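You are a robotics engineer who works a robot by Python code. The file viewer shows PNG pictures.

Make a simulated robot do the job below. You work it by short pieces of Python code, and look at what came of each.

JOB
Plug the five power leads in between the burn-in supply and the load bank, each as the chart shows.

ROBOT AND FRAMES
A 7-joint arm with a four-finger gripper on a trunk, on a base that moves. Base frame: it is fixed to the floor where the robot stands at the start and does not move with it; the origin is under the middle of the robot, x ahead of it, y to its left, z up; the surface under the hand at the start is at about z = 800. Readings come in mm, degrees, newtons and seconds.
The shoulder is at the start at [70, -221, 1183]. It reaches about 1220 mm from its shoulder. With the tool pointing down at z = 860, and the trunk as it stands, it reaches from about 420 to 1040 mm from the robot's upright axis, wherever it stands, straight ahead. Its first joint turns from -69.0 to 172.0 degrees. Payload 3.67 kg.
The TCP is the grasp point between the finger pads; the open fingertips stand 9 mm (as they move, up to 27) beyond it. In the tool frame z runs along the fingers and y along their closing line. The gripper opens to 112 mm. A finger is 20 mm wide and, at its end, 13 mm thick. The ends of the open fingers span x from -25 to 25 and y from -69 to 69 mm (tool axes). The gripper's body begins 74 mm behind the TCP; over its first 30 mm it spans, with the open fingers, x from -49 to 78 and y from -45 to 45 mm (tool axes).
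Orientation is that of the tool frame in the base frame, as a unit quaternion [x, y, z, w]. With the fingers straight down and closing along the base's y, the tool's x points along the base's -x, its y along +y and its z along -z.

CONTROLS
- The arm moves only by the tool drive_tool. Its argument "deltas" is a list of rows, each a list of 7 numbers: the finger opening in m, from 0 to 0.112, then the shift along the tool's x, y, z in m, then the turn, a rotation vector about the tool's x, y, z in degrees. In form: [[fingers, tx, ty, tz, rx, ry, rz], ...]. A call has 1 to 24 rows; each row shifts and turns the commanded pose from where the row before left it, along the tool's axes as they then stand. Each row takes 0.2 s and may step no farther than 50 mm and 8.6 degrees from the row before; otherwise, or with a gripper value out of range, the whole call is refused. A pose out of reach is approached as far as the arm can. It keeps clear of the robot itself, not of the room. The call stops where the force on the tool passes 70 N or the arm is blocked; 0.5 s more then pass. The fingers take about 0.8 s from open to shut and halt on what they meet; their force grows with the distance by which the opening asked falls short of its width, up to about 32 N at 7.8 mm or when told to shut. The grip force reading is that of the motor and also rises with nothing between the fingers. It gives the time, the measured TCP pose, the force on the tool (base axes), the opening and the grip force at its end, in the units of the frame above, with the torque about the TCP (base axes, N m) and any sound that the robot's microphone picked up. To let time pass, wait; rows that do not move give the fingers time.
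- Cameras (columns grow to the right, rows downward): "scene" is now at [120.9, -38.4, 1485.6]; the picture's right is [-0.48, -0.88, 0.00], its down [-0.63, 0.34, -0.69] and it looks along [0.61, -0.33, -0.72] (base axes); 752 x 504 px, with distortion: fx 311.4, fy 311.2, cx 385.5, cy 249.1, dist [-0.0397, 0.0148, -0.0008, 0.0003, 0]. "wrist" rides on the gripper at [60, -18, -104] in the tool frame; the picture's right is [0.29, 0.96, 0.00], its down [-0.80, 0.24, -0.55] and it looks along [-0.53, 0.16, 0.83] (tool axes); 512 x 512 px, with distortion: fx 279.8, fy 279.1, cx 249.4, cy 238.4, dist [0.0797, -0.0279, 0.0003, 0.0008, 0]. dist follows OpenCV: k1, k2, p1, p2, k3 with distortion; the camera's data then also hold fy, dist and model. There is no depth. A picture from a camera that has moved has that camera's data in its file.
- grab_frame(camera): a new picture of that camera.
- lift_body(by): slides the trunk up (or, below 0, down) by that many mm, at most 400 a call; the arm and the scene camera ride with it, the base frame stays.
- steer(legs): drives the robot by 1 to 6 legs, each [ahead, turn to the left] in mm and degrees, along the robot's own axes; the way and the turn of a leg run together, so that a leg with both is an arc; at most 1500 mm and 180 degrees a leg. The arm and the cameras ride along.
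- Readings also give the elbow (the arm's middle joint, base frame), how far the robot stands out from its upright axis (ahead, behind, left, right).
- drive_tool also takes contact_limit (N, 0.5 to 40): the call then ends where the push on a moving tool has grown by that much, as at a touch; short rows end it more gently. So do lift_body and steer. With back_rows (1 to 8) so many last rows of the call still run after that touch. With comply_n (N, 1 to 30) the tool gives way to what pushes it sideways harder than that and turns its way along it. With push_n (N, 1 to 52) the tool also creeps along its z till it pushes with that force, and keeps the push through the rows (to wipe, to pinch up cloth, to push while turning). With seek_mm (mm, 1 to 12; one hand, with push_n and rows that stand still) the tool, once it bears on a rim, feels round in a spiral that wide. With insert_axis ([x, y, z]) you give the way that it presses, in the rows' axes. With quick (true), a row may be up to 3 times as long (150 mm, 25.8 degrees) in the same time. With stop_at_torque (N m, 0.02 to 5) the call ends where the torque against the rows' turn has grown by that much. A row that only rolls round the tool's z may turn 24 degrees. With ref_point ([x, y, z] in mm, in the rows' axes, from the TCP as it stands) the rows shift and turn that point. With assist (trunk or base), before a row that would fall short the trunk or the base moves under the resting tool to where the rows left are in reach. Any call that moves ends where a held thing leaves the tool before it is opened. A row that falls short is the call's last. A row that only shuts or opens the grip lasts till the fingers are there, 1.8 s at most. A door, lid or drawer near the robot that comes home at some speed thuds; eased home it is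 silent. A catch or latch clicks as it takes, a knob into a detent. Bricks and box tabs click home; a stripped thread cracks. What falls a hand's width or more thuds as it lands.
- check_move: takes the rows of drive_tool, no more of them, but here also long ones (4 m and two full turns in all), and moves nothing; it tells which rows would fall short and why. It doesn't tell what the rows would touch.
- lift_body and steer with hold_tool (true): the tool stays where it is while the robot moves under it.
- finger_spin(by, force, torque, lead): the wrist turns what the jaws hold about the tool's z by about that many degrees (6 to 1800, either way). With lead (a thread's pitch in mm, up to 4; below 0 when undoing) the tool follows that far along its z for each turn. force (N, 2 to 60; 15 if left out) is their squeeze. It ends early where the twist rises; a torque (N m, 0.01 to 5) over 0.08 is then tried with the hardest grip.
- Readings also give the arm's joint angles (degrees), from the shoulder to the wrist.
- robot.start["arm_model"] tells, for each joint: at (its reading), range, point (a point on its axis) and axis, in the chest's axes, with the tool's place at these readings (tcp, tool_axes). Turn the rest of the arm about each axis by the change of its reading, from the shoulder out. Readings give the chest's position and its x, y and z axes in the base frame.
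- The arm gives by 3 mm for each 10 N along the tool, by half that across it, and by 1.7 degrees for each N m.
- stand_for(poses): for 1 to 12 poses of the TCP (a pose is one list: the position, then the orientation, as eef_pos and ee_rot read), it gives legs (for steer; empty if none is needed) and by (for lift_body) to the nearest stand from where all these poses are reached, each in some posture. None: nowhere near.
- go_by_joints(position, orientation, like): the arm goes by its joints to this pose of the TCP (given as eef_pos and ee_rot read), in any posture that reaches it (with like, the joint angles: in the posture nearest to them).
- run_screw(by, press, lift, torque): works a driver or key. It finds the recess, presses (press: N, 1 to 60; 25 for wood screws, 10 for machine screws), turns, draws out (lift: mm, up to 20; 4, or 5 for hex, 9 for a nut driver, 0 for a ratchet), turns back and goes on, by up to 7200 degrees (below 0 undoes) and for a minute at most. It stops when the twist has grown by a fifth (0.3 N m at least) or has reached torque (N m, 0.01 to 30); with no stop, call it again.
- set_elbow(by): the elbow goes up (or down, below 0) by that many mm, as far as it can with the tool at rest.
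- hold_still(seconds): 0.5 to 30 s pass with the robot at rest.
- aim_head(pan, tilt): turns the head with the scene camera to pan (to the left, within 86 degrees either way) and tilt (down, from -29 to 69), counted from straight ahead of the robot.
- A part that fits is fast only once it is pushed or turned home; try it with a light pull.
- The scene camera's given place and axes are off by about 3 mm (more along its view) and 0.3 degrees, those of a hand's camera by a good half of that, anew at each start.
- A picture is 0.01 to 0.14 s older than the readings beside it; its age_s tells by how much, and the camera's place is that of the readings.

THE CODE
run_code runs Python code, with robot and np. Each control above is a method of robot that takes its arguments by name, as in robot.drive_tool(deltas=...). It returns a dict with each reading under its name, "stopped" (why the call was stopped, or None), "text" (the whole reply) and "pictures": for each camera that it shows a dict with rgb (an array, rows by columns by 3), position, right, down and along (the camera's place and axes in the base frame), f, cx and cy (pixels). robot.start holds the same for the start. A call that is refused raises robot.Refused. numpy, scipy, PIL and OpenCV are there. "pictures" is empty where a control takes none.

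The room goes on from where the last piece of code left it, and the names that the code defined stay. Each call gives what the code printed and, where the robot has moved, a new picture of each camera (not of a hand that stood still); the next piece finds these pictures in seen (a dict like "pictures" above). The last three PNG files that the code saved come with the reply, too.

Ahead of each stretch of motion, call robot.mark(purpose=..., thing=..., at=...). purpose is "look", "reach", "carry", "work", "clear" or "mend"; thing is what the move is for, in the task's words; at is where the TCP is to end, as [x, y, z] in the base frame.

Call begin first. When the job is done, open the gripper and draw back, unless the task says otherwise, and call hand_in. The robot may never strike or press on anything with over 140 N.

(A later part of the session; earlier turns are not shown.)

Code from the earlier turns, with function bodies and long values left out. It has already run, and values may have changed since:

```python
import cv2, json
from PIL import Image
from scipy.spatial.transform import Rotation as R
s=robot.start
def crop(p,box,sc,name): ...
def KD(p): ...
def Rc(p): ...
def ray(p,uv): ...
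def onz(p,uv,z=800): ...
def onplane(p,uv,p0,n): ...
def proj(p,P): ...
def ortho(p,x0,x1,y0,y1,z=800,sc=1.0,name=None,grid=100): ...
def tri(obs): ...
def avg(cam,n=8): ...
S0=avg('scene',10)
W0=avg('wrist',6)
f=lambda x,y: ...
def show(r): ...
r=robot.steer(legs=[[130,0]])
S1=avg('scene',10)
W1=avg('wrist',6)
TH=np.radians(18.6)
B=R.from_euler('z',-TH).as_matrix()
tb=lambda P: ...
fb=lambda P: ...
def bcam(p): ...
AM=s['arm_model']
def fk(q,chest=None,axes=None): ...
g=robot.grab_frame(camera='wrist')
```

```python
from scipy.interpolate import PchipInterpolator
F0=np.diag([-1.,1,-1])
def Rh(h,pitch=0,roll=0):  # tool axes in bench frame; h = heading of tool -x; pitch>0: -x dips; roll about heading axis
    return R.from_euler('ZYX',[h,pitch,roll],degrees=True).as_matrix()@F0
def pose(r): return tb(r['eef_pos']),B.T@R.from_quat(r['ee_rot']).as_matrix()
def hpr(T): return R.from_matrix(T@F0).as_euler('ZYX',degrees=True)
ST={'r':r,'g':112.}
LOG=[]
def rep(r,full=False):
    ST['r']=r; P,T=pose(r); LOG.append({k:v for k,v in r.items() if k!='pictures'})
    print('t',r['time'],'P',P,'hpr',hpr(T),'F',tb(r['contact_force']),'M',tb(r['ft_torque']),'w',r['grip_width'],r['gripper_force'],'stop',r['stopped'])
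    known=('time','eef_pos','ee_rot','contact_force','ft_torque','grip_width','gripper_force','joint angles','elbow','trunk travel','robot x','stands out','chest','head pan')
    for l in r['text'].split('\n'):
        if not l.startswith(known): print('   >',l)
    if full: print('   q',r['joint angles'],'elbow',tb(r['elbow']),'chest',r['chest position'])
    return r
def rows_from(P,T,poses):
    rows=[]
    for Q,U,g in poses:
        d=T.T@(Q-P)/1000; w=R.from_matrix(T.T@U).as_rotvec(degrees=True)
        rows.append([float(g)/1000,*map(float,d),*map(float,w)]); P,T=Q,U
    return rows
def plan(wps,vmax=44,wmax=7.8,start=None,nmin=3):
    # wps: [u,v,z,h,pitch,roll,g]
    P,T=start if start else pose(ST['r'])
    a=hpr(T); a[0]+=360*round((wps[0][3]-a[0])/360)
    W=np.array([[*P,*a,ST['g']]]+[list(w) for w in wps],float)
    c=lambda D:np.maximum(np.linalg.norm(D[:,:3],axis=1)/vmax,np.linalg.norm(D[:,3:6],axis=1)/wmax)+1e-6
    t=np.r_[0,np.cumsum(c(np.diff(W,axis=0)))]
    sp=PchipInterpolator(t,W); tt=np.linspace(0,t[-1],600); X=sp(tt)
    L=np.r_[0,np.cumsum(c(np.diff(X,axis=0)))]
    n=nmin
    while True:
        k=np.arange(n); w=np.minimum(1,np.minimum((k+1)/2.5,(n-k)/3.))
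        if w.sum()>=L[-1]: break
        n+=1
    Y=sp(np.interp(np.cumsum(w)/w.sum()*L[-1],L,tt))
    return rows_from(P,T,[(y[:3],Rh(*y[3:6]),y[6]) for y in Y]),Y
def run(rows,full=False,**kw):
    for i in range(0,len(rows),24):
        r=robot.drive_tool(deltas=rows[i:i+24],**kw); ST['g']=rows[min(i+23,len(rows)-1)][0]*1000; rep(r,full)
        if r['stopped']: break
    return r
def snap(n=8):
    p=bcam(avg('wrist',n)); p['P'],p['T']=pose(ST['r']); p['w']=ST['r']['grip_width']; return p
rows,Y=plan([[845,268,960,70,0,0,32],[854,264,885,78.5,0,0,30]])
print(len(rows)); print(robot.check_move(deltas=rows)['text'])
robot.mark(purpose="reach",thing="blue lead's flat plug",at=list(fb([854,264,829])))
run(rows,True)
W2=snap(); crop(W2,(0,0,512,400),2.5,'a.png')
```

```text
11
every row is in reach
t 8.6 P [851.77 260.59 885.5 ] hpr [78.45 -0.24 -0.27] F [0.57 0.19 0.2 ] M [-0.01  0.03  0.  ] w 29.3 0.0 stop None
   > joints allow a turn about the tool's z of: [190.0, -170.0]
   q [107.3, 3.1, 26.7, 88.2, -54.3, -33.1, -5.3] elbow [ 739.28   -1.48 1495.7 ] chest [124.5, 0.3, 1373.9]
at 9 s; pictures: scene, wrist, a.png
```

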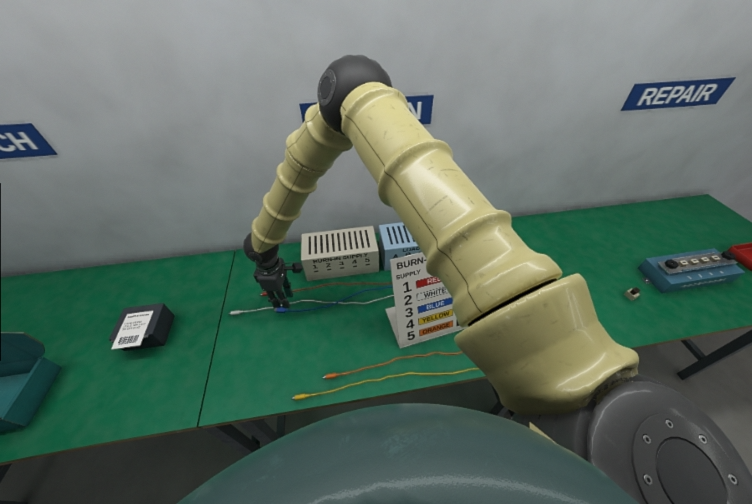

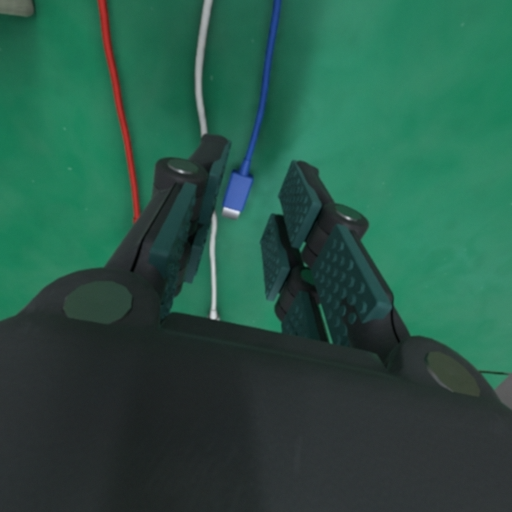

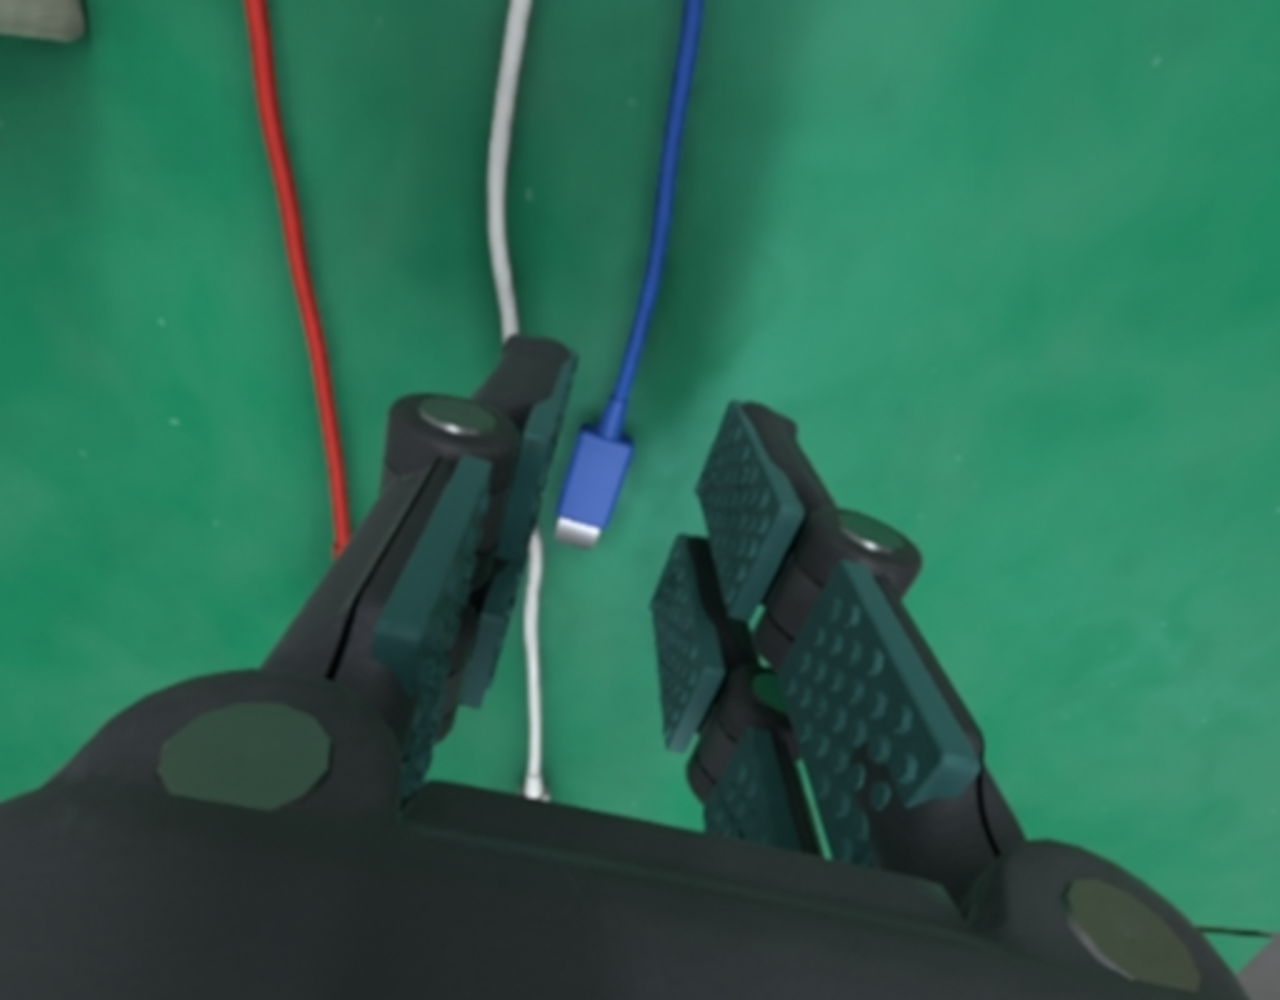

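```python
def zoom(p,box,sc,name,pts=(),gamma=1.0,lines=()):
    im=p['rgb'][box[1]:box[3],box[0]:box[2]]
    im=(255*(im/255.)**gamma).astype(np.uint8)
    im=cv2.resize(im,None,fx=sc,fy=sc,interpolation=cv2.INTER_CUBIC)
    m=lambda q:(int(round((q[0]-box[0]+.5)*sc-.5)),int(round((q[1]-box[1]+.5)*sc-.5)))
    for x in range(-(-box[0]//10)*10,box[2],10):
        c=m((x,0))[0]; cv2.line(im,(c,0),(c,6),(255,255,0)); cv2.putText(im,str(x),(c-12,18),0,0.4,(255,255,0))
    for y in range(-(-box[1]//10)*10,box[3],10):
        c=m((0,y))[1]; cv2.line(im,(0,c),(6,c),(255,255,0)); cv2.putText(im,str(y),(8,c+4),0,0.4,(255,255,0))
    for q in pts: cv2.drawMarker(im,m(q),(255,0,255),cv2.MARKER_CROSS,9,1)
    for a,b in lines: cv2.line(im,m(a),m(b),(255,0,255),1,cv2.LINE_AA)
    if name: Image.fromarray(im).save(name)
    return im
zoom(W2,(200,150,280,230),14,'a.png')
zoom(W2,(140,120,380,340),5,'b.png',gamma=.6)
ortho(W2,820,900,230,320,808,12,'c.png',10)
def tcam(p):
    q=dict(p); q['position']=(p['position']-p['P'])@p['T']
    for k in('right','down','along'): q[k]=p[k]@p['T']
    return q
t2=tcam(W2);print(t2['position'],t2['right'],t2['down'],t2['along'])
for uv in [(293,160.5),(278,196),(272,214),(260,242),(294,246),(267,299),(318,208)]: print(uv,onplane(t2,uv,[0,14.65,0],[0,1,0]))
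W1b=bcam(W1);W1b['P'],W1b['T']=pose(r);t1=tcam(W1b)
for uv in [(121,119),(120,168),(118,190),(117,229)]: print(uv,onplane(t1,uv,[0,-55.85,0],[0,1,0]))
for uv in [(385,200),(363,236),(353,252),(335,281)]: print(uv,onplane(t1,uv,[0,55.85,0],[0,1,0]))
```

```text
[  58.5   -18.89 -104.26] [ 0.29  0.96 -0.  ] [-0.8   0.24 -0.55] [-0.53  0.16  0.83]
(293, 160.5) [21.85 14.65 32.48]
(278, 196) [ 1.04 14.65 34.51]
(272, 214) [-9.15 14.65 32.18]
(260, 242) [-30.39  14.65  34.45]
(294, 246) [  5.35  14.65 -18.3 ]
(267, 299) [-25.84  14.65 -16.35]
(318, 208) [ 24.46  14.65 -22.83]
(121, 119) [ 26.37 -55.85   7.  ]
(120, 168) [  7.02 -55.85   7.65]
(118, 190) [ -2.41 -55.85   6.38]
(117, 229) [-23.07 -55.85   7.24]
(385, 200) [24.65 55.85  9.56]
(363, 236) [ 5.37 55.85  8.78]
(353, 252) [-4.43 55.85  8.61]
(335, 281) [-24.3   55.85   8.33]
at 9 s; pictures: a.png, b.png, c.png
```

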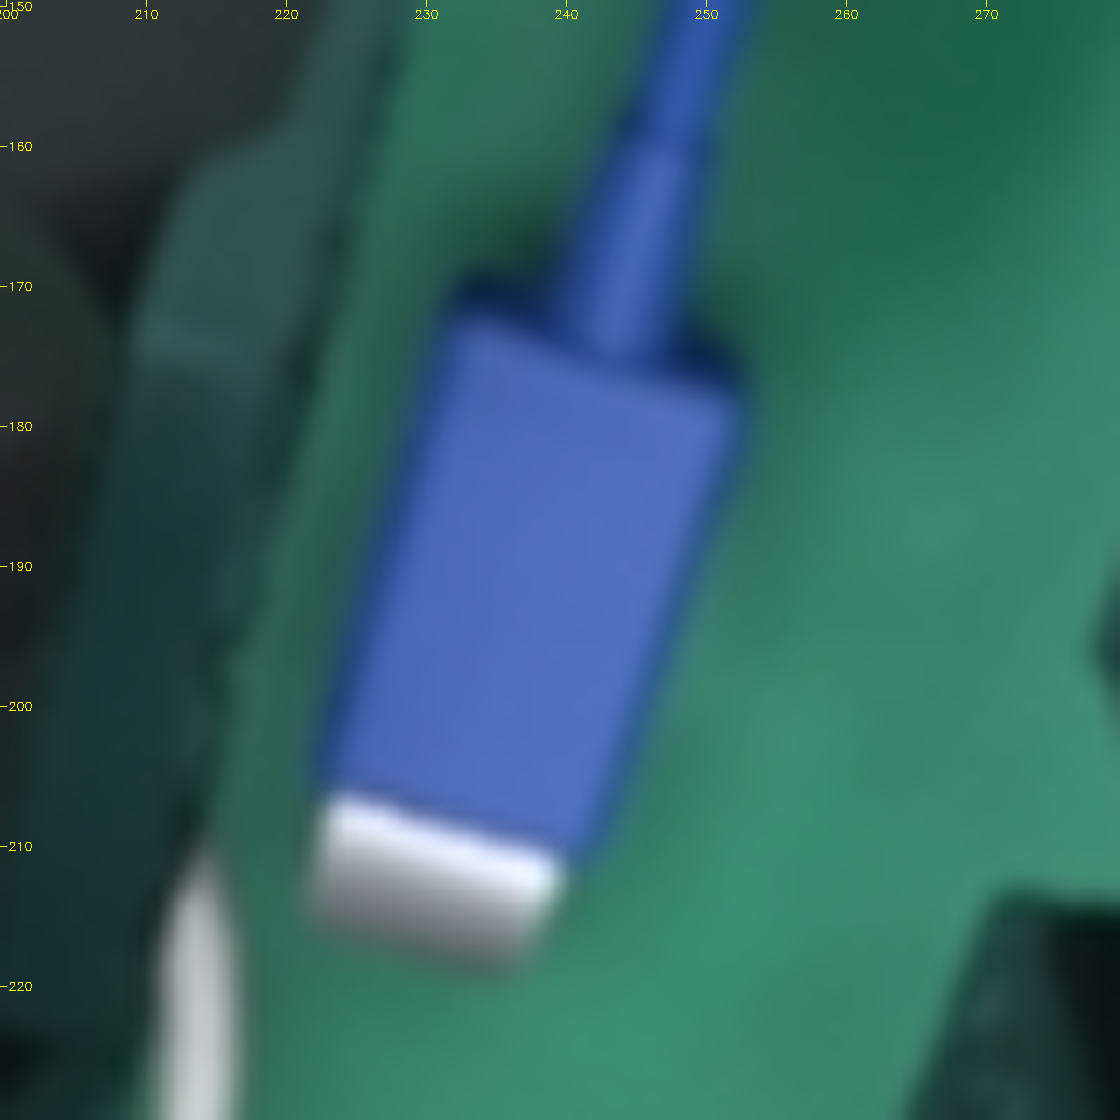

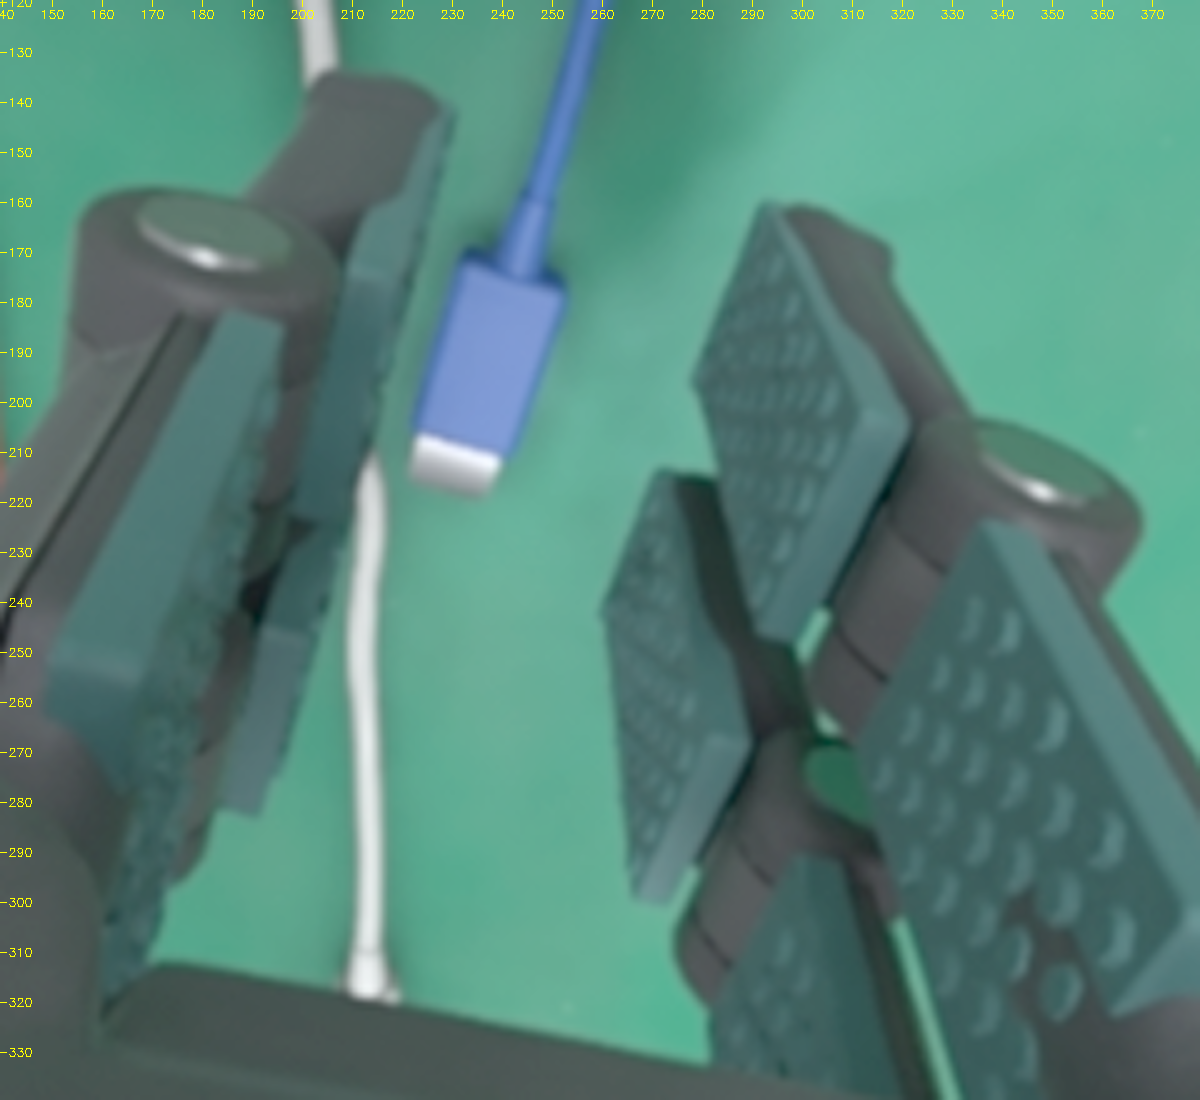

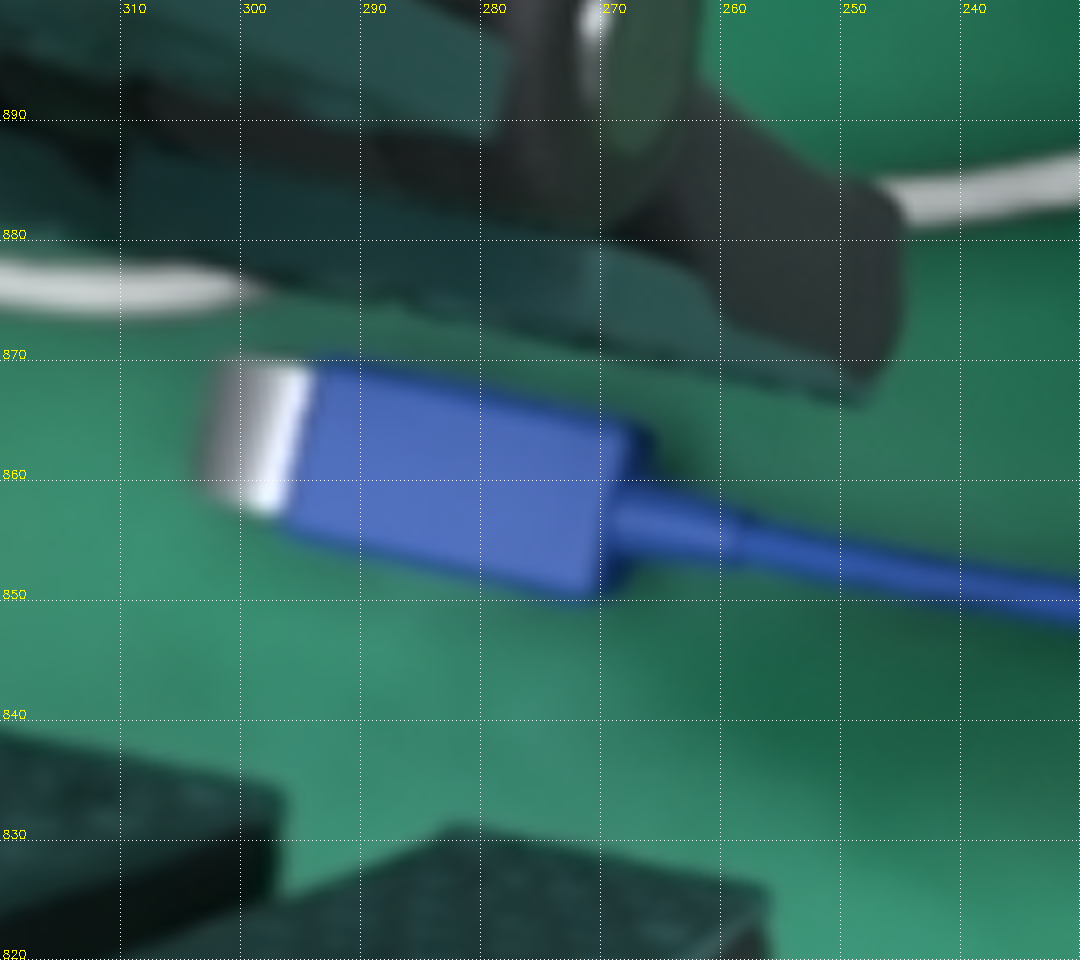

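```python
rows,Y=plan([[855.4,265,846,77.6,0,0,23]])
run(rows,True)
W3=snap(); zoom(W3,(170,160,300,280),9,'a.png')
ortho(W3,820,900,230,320,808,12,'b.png',10)
a=zoom(W1b,(90,105,140,245),7,None,gamma=.7);b=zoom(W1b,(320,170,420,310),7,None,gamma=.7)
Image.fromarray(np.hstack([a,b])).save('c.png')
```

```text
t 10.1 P [855.74 266.36 847.4 ] hpr [77.68  0.24  0.27] F [-0.6   0.54 -0.6 ] M [ 0.01 -0.01 -0.03] w 23.1 0.1 stop None
   > joints allow a turn about the tool's z of: [190.0, -170.0]
   q [103.3, 1.9, 26.1, 84.2, -53.6, -32.8, -5.8] elbow [ 743.2    11.34 1463.7 ] chest [124.5, 0.4, 1373.9]
at 10 s; pictures: scene, wrist, a.png, b.png, c.png
```

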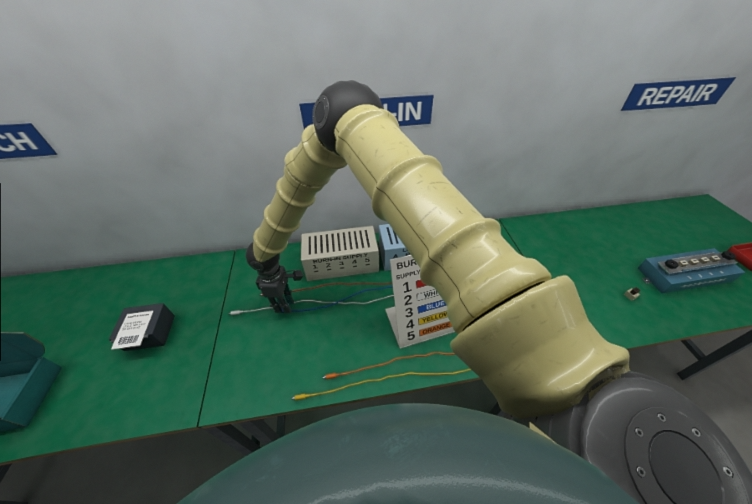

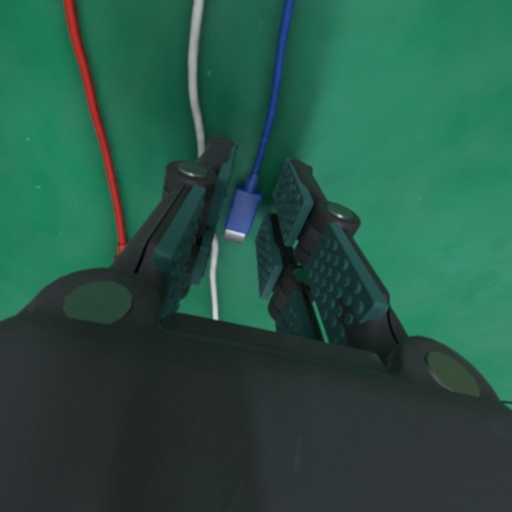

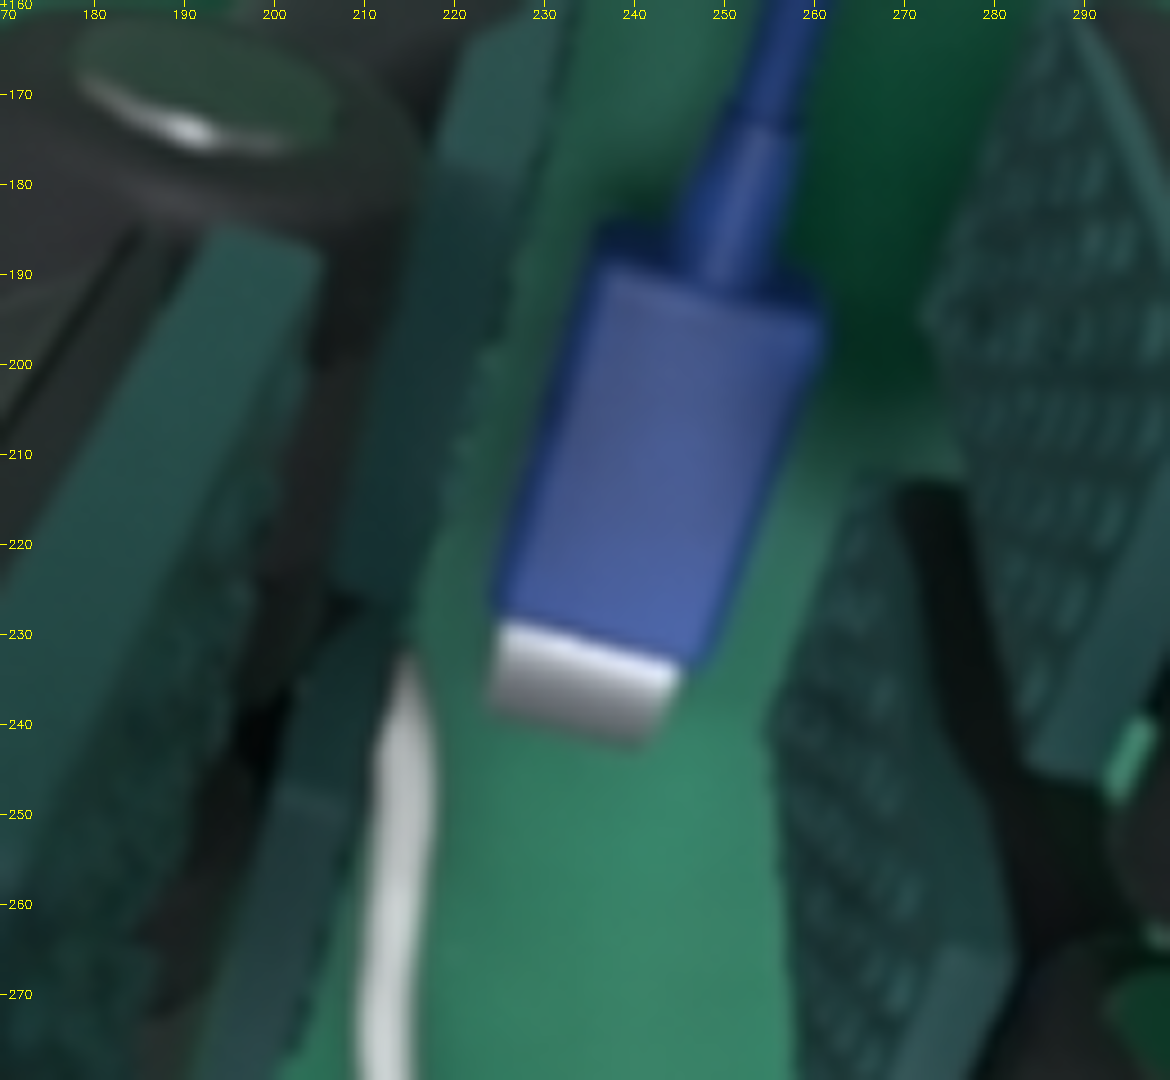

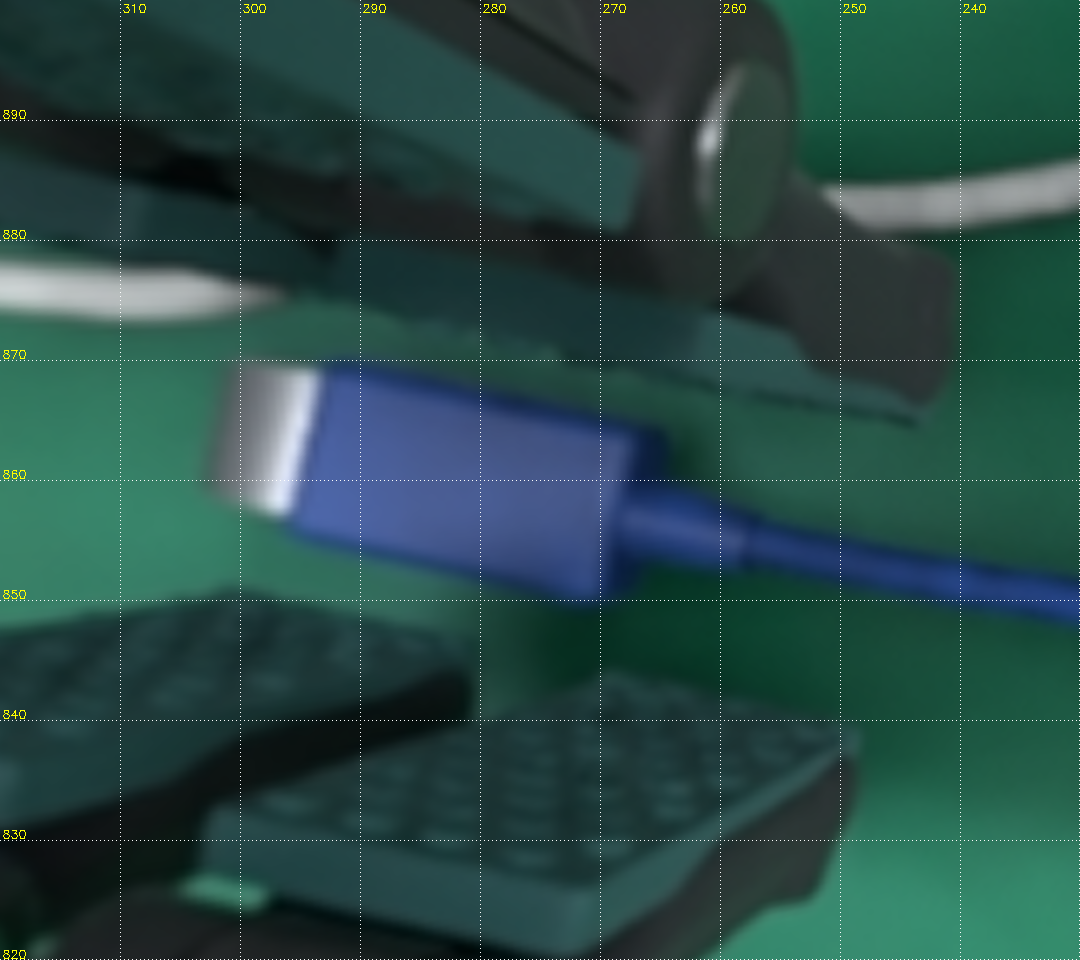

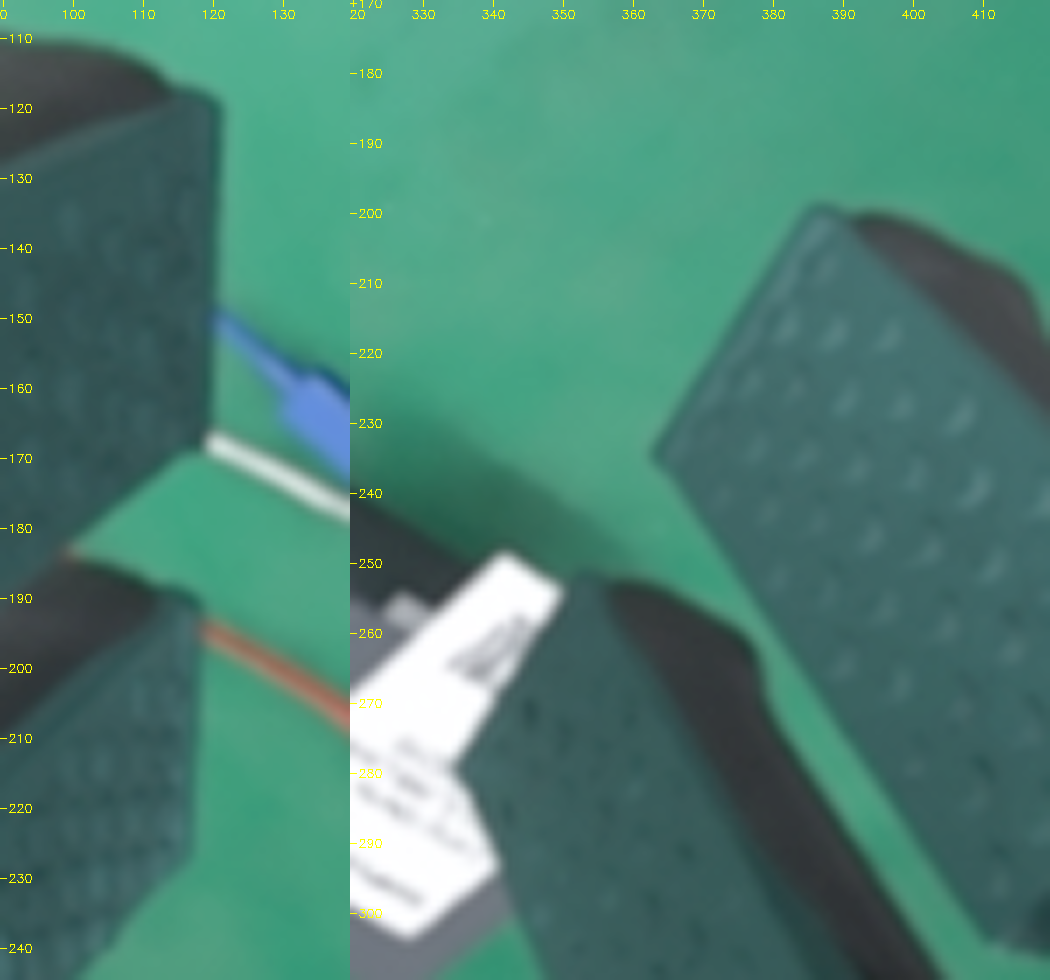

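```python
from scipy.optimize import least_squares
t3=tcam(W3); print(t1['position'],t2['position'],t3['position'])
obsF=[(0,-1,25,(121.5,118.5)),(0,-1,5,(119.8,167)),(0,-1,-5,(118.4,190)),(0,-1,-25,(117.3,227)),
(0,1,25,(384.5,199)),(0,1,5,(362.2,234.5)),(0,1,-5,(351.5,251.5)),(0,1,-25,(334.3,279.3)),
(1,1,25,(292,160)),(1,1,5,(278,196)),(1,1,-5,(270.5,213.5)),(1,1,-25,(259.6,241.8)),(1,-1,25,(230.5,141.5)),
(2,1,5,(271.5,195)),(2,1,-5,(265,212.5)),(2,1,-25,(254.3,240.5))]
def adj(t,x):
    q=dict(t);Q=R.from_rotvec(x[3:6],degrees=True).as_matrix();q['position']=t['position']+x[:3]
    for k in('right','down','along'):q[k]=Q@t[k]
    return q
def resF(x):
    q=adj(t3,x);o=[]
    for i,sg,xx,uv in obsF:
        w=[111.7,29.3,23.1][i]+x[8 if i==0 else 9]; z=[x[6],x[7],x[7]+.15][i]
        X=np.sign(xx)*(x[10] if abs(xx)==25 else x[11])
        o+=list((proj(q,[X,sg*w/2,z])-uv)/.5)
    return np.r_[o,x[:3]/1.5,x[3:6]/.2,(x[6]-9)/.7,(x[7]-27)/.7,x[8]/1,x[9]/1,(x[10]-25)/.5,(x[11]-5)/.5]
so=least_squares(resF,[0,0,0,0,0,0,9,27,0,0,25,5]);print(so.x,so.fun, np.sqrt(np.diag(np.linalg.inv(so.jac.T@so.jac))))
print(adj(t3,so.x)['position'])
```

```text
[  60.54  -17.34 -104.18] [  58.5   -18.89 -104.26] [  59.17  -18.61 -103.74]
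[ 0.29  2.35 -0.5   0.02  0.1  -0.17  9.4  26.71  0.16  0.34 24.52  5.27] [-0.16  1.13 -0.35  0.69  0.48  0.29 -0.91 -0.78  0.92 -0.05 -0.01 -0.37 -0.37 -0.25 -1.08 -0.28 -0.12  0.23 -0.64  0.28  0.54  0.25 -0.23  0.91
  0.89 -0.62  0.81 -1.23  0.41 -1.03 -0.08  0.56  0.19  1.57 -0.33  0.12  0.49 -0.84  0.57 -0.42  0.16  0.34 -0.95  0.55] [0.54 0.45 0.88 0.16 0.17 0.09 0.49 0.51 0.73 0.27 0.18 0.1 ]
[  59.46  -16.26 -104.24]
at 10 s; pictures: none, as the robot has not moved
```

```python
W0b=bcam(W0);W0b['P'],W0b['T']=pose(s);t0=tcam(W0b);print(t0['position'],t0['along'])
print(tb(seen['wrist']['position']),W3['position'],tb(robot.grab_frame(camera='wrist')['pictures']['wrist']['position']))
r2=rep(robot.hold_still(seconds=0.5),True)
p=snap(2);print(p['position'],tcam(p)['position'])
for L in LOG: 
    pts,T=fk(L['joint angles'],L['chest position'],L['chest axes']);print(tb(pts[-1]),tb(L['eef_pos']),hpr(B.T@T),L['robot x, y, heading'],L['chest axes'])
```

```text
[  58.91  -16.2  -103.48] [-0.53  0.16  0.83]
[861.86 204.9  951.3 ] [861.86 204.9  951.3 ] [861.86 204.9  951.3 ]
t 10.6 P [855.74 266.36 847.4 ] hpr [77.68  0.24  0.27] F [-0.57  0.12 -0.7 ] M [0.01 0.   0.01] w 23.1 0.0 stop None
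   > mean force: [-0.13, 0.26, -0.34]
   q [103.3, 1.9, 26.1, 84.2, -53.6, -32.8, -5.8] elbow [ 743.2    11.34 1463.7 ] chest [124.5, 0.5, 1373.9]
[861.86 204.9  951.3 ] [  59.17  -18.61 -103.74]
[850.1  261.44 886.39] [851.77 260.59 885.5 ] [78.53 -0.16 -0.22] [126.9, -4.6, -0.1] [[1.0, -0.0035, -0.0003], [0.0035, 1.0, 0.0003], [0.0002, -0.0003, 1.0]]
[853.58 266.63 847.07] [855.74 266.36 847.4 ] [77.69  0.23  0.22] [126.9, -4.6, -0.1] [[1.0, -0.0035, -0.0003], [0.0035, 1.0, 0.0003], [0.0003, -0.0003, 1.0]]
[853.62 266.69 847.15] [855.74 266.36 847.4 ] [77.69  0.23  0.22] [126.9, -4.6, -0.1] [[1.0, -0.0035, -0.0002], [0.0035, 1.0, 0.0002], [0.0002, -0.0002, 1.0]]
at 11 s; pictures: scene, wrist
```

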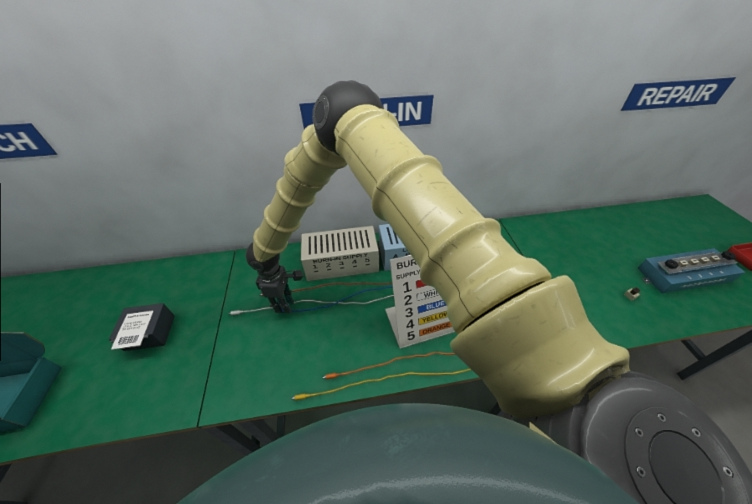

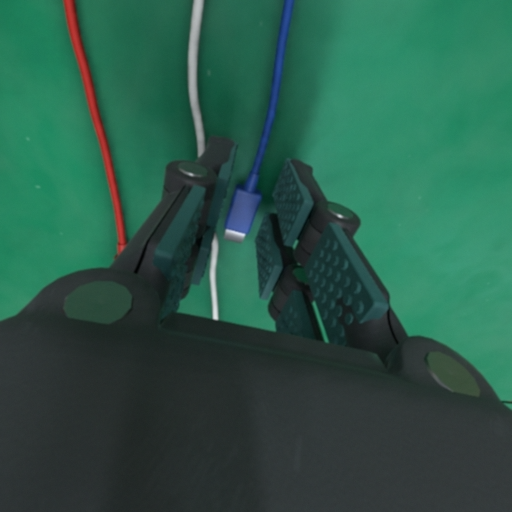

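```python
MP=np.array([59.3,-16.3,-104.0])
MR=R.from_matrix([Rc(t) for t in (t0,t1,t2,t3)]).mean().as_matrix()
def cpose(p):  # p in bench frame
    T=Rc(p)@MR.T; return p['position']-T@MP,T
def cur(): return cpose(bcam(robot.grab_frame(camera='wrist')['pictures']['wrist']))
epose=pose
def pose(r):
    if r.get('pictures') and 'wrist' in r['pictures']: return cpose(bcam(r['pictures']['wrist']))
    return cur()
def snap(n=8):
    p=bcam(avg('wrist',n)); p['P'],p['T']=cpose(p); p['w']=ST['r']['grip_width']; return p
for p in (W0b,W1b,W2,W3): p['P'],p['T']=cpose(p)
def dirh(h): return np.array([np.cos(np.radians(h)),np.sin(np.radians(h)),0])
def lin(targets,g=None):  # translation-only rows to bench points
    P,T=cur(); return rows_from(P,T,[(np.array(q,float),T,ST['g'] if g is None else g) for q in targets])
tg=np.array([862.6,294.6,0])-31*dirh(77.6); print(cur()[0],tg)
rows=lin([[tg[0],tg[1],z] for z in (840,835,832,830,828.5)])
run(rows,contact_limit=3)
W4=snap(); zoom(W4,(170,160,300,280),9,'a.png',gamma=.7)
ortho(W4,820,900,230,320,808,12,'b.png',10)
```

```text
[858.29 265.98 847.11] [855.94 264.32   0.  ]
t 12.4 P [855.06 264.83 830.1 ] hpr [77.61  0.14  0.16] F [-0.44 -0.89  1.7 ] M [ 0.   -0.01  0.  ] w 23.1 0.1 stop stopped in row 5: the force on the tool changed by as much as was asked; the commanded pose now lies on the row's line, as far along as the tool got
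   > joints allow a turn about the tool's z of: [190.0, -170.0]
   > stopped in row 5: the force on the tool changed by as much as was asked; the commanded pose now lies on the row's line, as far along as the tool got
at 13 s; pictures: scene, wrist, a.png, b.png
```

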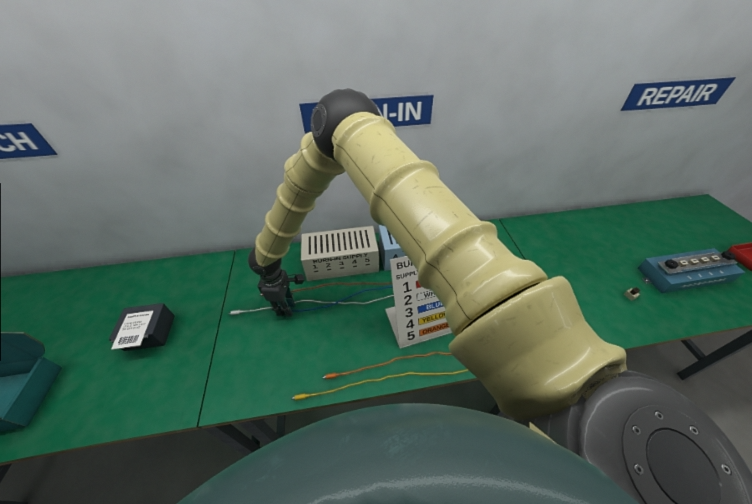

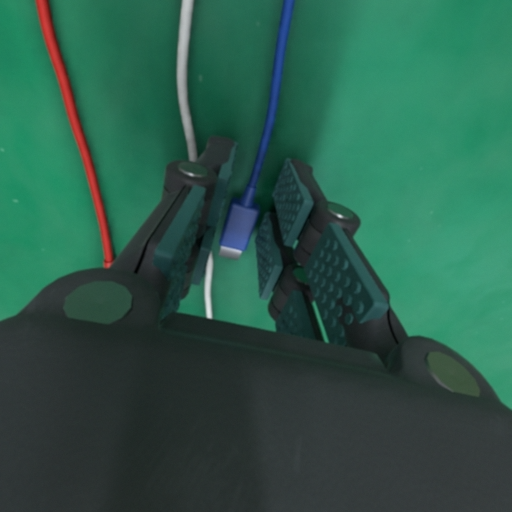

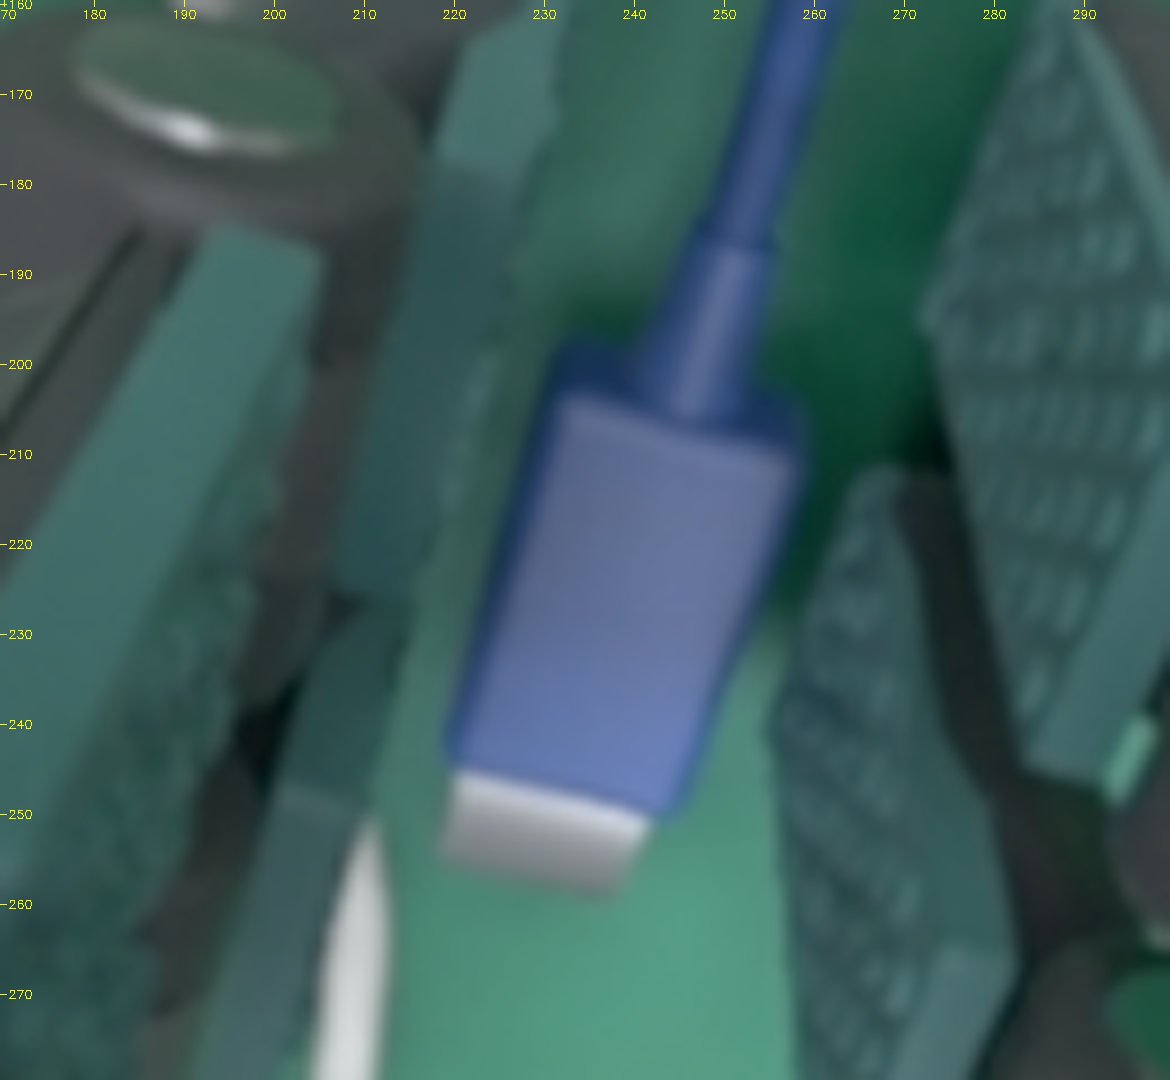

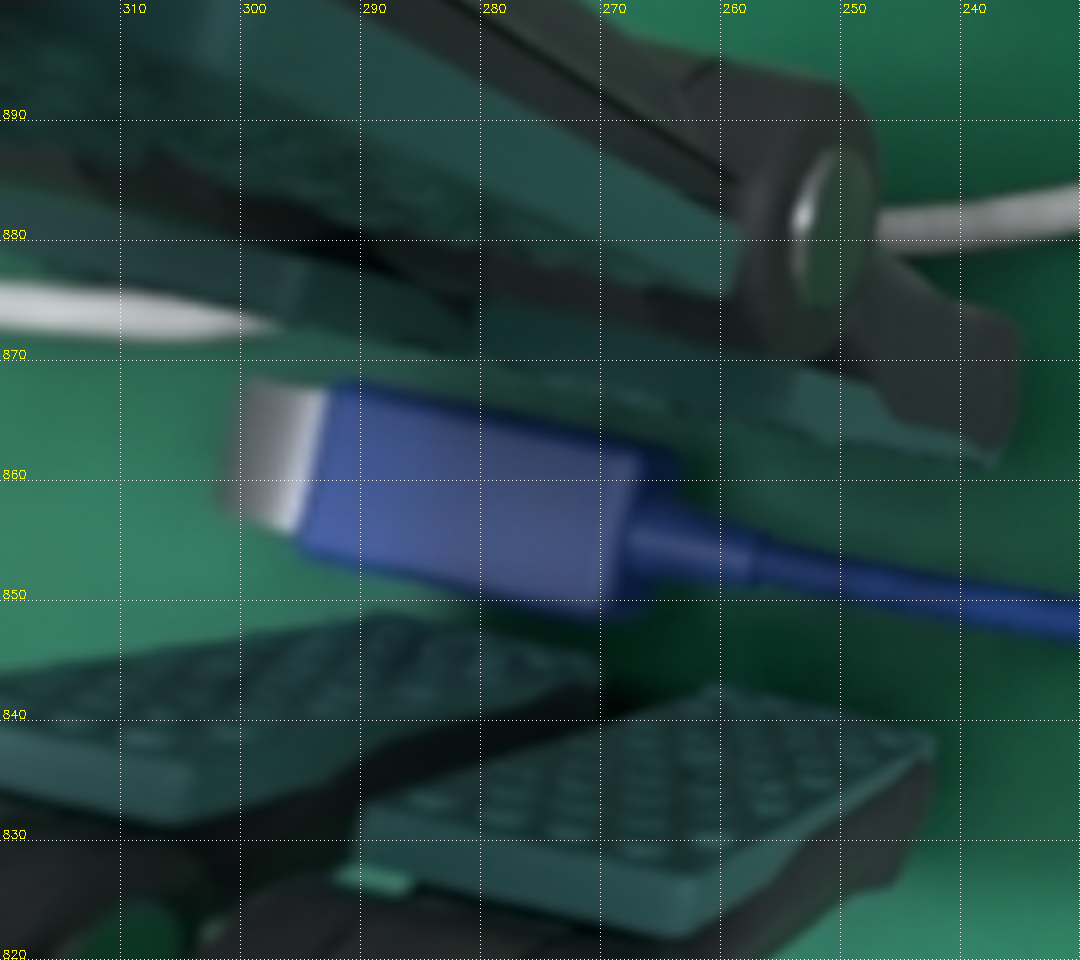

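```python
def allp():
    L=ST['r']; pts,T=fk(L['joint angles'],L['chest position'],L['chest axes'])
    print('  eef',tb(L['eef_pos']),hpr(epose(L)[1]),'fk',tb(pts[-1]),hpr(B.T@T),'cam',cur()[0],hpr(cur()[1]))
allp()
run([[0,0,0,-0.0004,0,0,0]]+[[0,0,0,0,0,0,0]]*2)
allp()
W5=snap(); zoom(W5,(170,130,300,280),7,'a.png',gamma=.7)
```

```text
eef [853.56 264.99 831.1 ] [77.68  0.14  0.21] fk [852.37 266.21 831.02] [77.7   0.14  0.06] cam [855.06 264.83 830.1 ] [77.61  0.14  0.16]
t 14.2 P [854.56 266.17 831.22] hpr [77.7   0.12  0.15] F [0.16 0.16 0.3 ] M [ 0.03 -0.04  0.02] w 16.1 32.0 stop None
   > mean force: [-0.1, 0.05, 0.22]
   > joints allow a turn about the tool's z of: [190.0, -170.0]
  eef [853.72 264.83 831.4 ] [77.68  0.14  0.21] fk [851.29 266.36 831.56] [77.78  0.11  0.12] cam [854.56 266.17 831.22] [77.7   0.12  0.15]
at 14 s; pictures: scene, wrist, a.png
```

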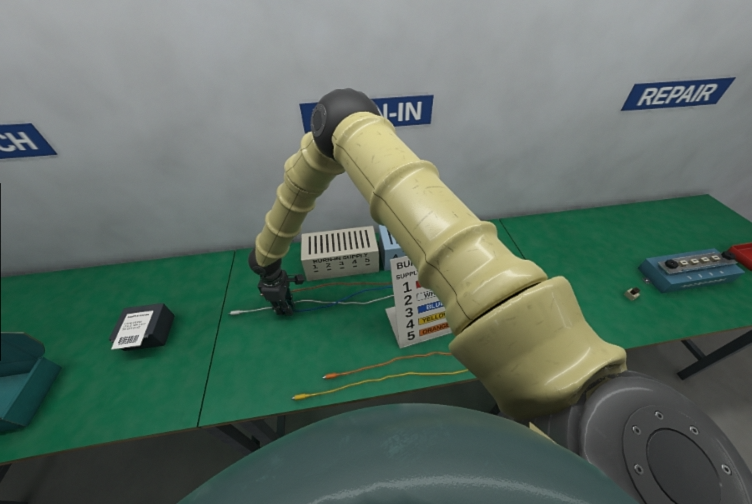

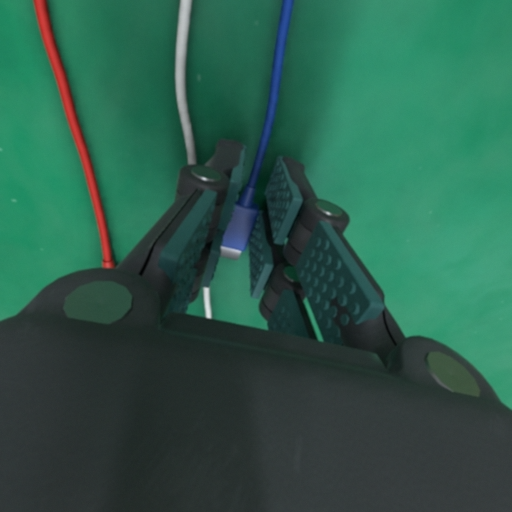

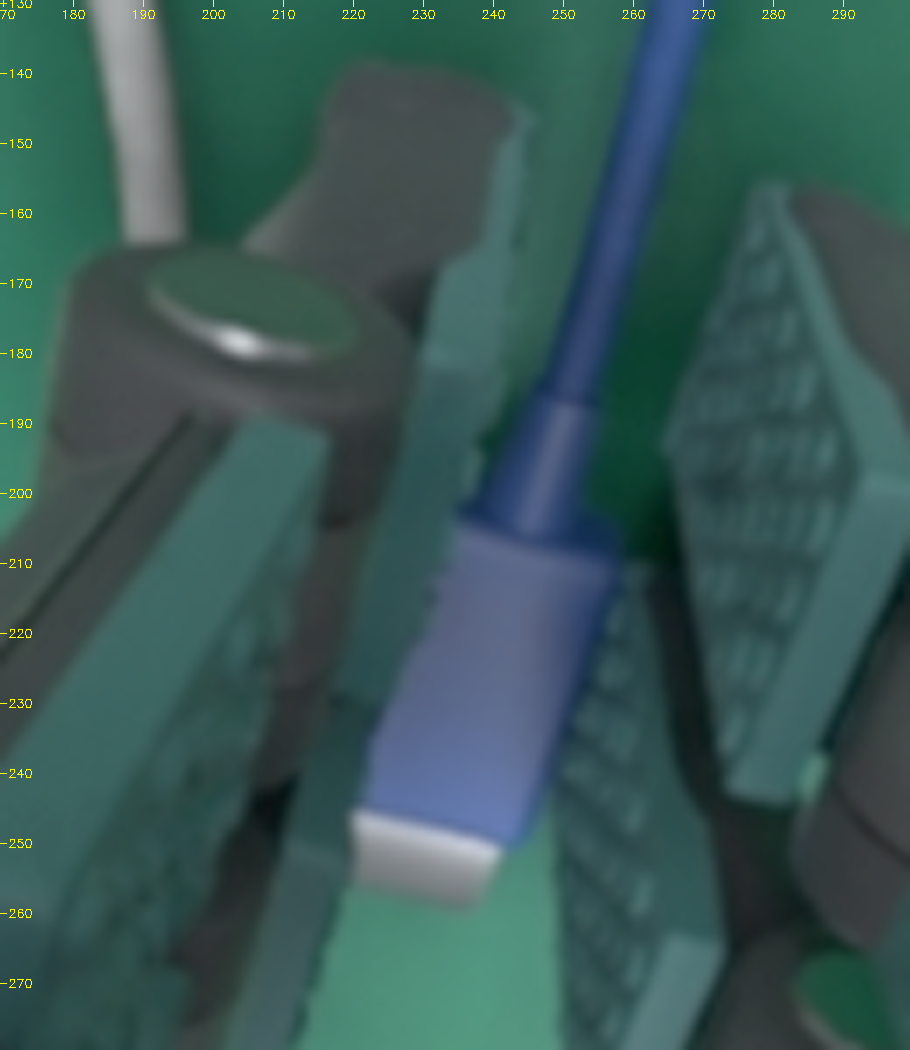

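```python
MP=np.array([59.46,-16.26,-104.24]); MQ=R.from_rotvec(so.x[3:6],degrees=True).as_matrix()
def pose(r):
    P,T=epose(r)
    p=r['pictures']['wrist'] if r.get('pictures') and 'wrist' in r['pictures'] else robot.grab_frame(camera='wrist')['pictures']['wrist']
    T2=Rc(bcam(p))@MR.T
    return P,R.from_matrix([T,T2]).mean().as_matrix()
def cur(): return pose(ST['r'])
def setcam(p,P,T):
    p=dict(p);p['P'],p['T']=P,T; p['position']=P+T@MP; M=T@MQ@MR; p['right'],p['down'],p['along']=M.T; return p
def snap(n=8):
    p=avg('wrist',n); p['w']=ST['r']['grip_width']; return setcam(p,*cur())
W2=setcam(W2,tb(LOG[0]['eef_pos']),W2['T']);W3=setcam(W3,tb(LOG[1]['eef_pos']),W3['T']);W4=setcam(W4,tb(LOG[3]['eef_pos']),W4['T']);W5=setcam(W5,tb(LOG[4]['eef_pos']),W5['T'])
print(tri([(W2,(222.9,205.8)),(W3,(225.3,228.3)),(W4,(220,245))]))
print(tri([(W2,(240,210.8)),(W3,(245.3,233.5)),(W4,(242,250.3))]))
t5=tcam(W5)
for uv in [(218.3,254),(238,259.3),(220,245),(242,250.3)]: print(onz(t5,uv,24.85),onz(t5,uv,23.1))
robot.mark(purpose="carry",thing="blue lead's flat plug to supply socket 3",at=list(fb([925,69,873])))
rows,Y=plan([[853,258,872,77,0,0,0],[865,150,890,35,0,0,0],[895,69,875,0,0,0,0]])
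print(len(rows));run(rows,True)
W6=snap(); zoom(W6,(170,190,300,320),8,'a.png',gamma=.7)
```

```text
(array([866.2 , 292.25, 809.53]), [array([0.5, 0.2]), array([ 0.1, -0.4]), array([-0.7,  0.2])])
(array([853.9 , 295.48, 808.76]), [array([0.2, 0.1]), array([ 0.3, -0.3]), array([-0.6,  0.2])])
[-37.99  -5.38  24.85] [-36.67  -5.53  23.1 ]
[-38.41   6.48  24.85] [-37.09   6.17  23.1 ]
[-31.56  -5.94  24.85] [-30.32  -6.08  23.1 ]
[-31.5    6.91  24.85] [-30.27   6.6   23.1 ]
13
t 17.1 P [893.69  68.63 876.4 ] hpr [ 0.27  0.12 -0.01] F [-0.73 -0.35 -0.8 ] M [ 0.03  0.02 -0.01] w 16.1 31.2 stop None
   > joints allow a turn about the tool's z of: [200.0, -240.0]
   q [112.6, 6.9, 7.3, 95.4, -28.9, -19.7, 42.2] elbow [ 742.58  -47.32 1538.  ] chest [124.5, 0.4, 1374.4]
at 17 s; pictures: scene, wrist, a.png
```

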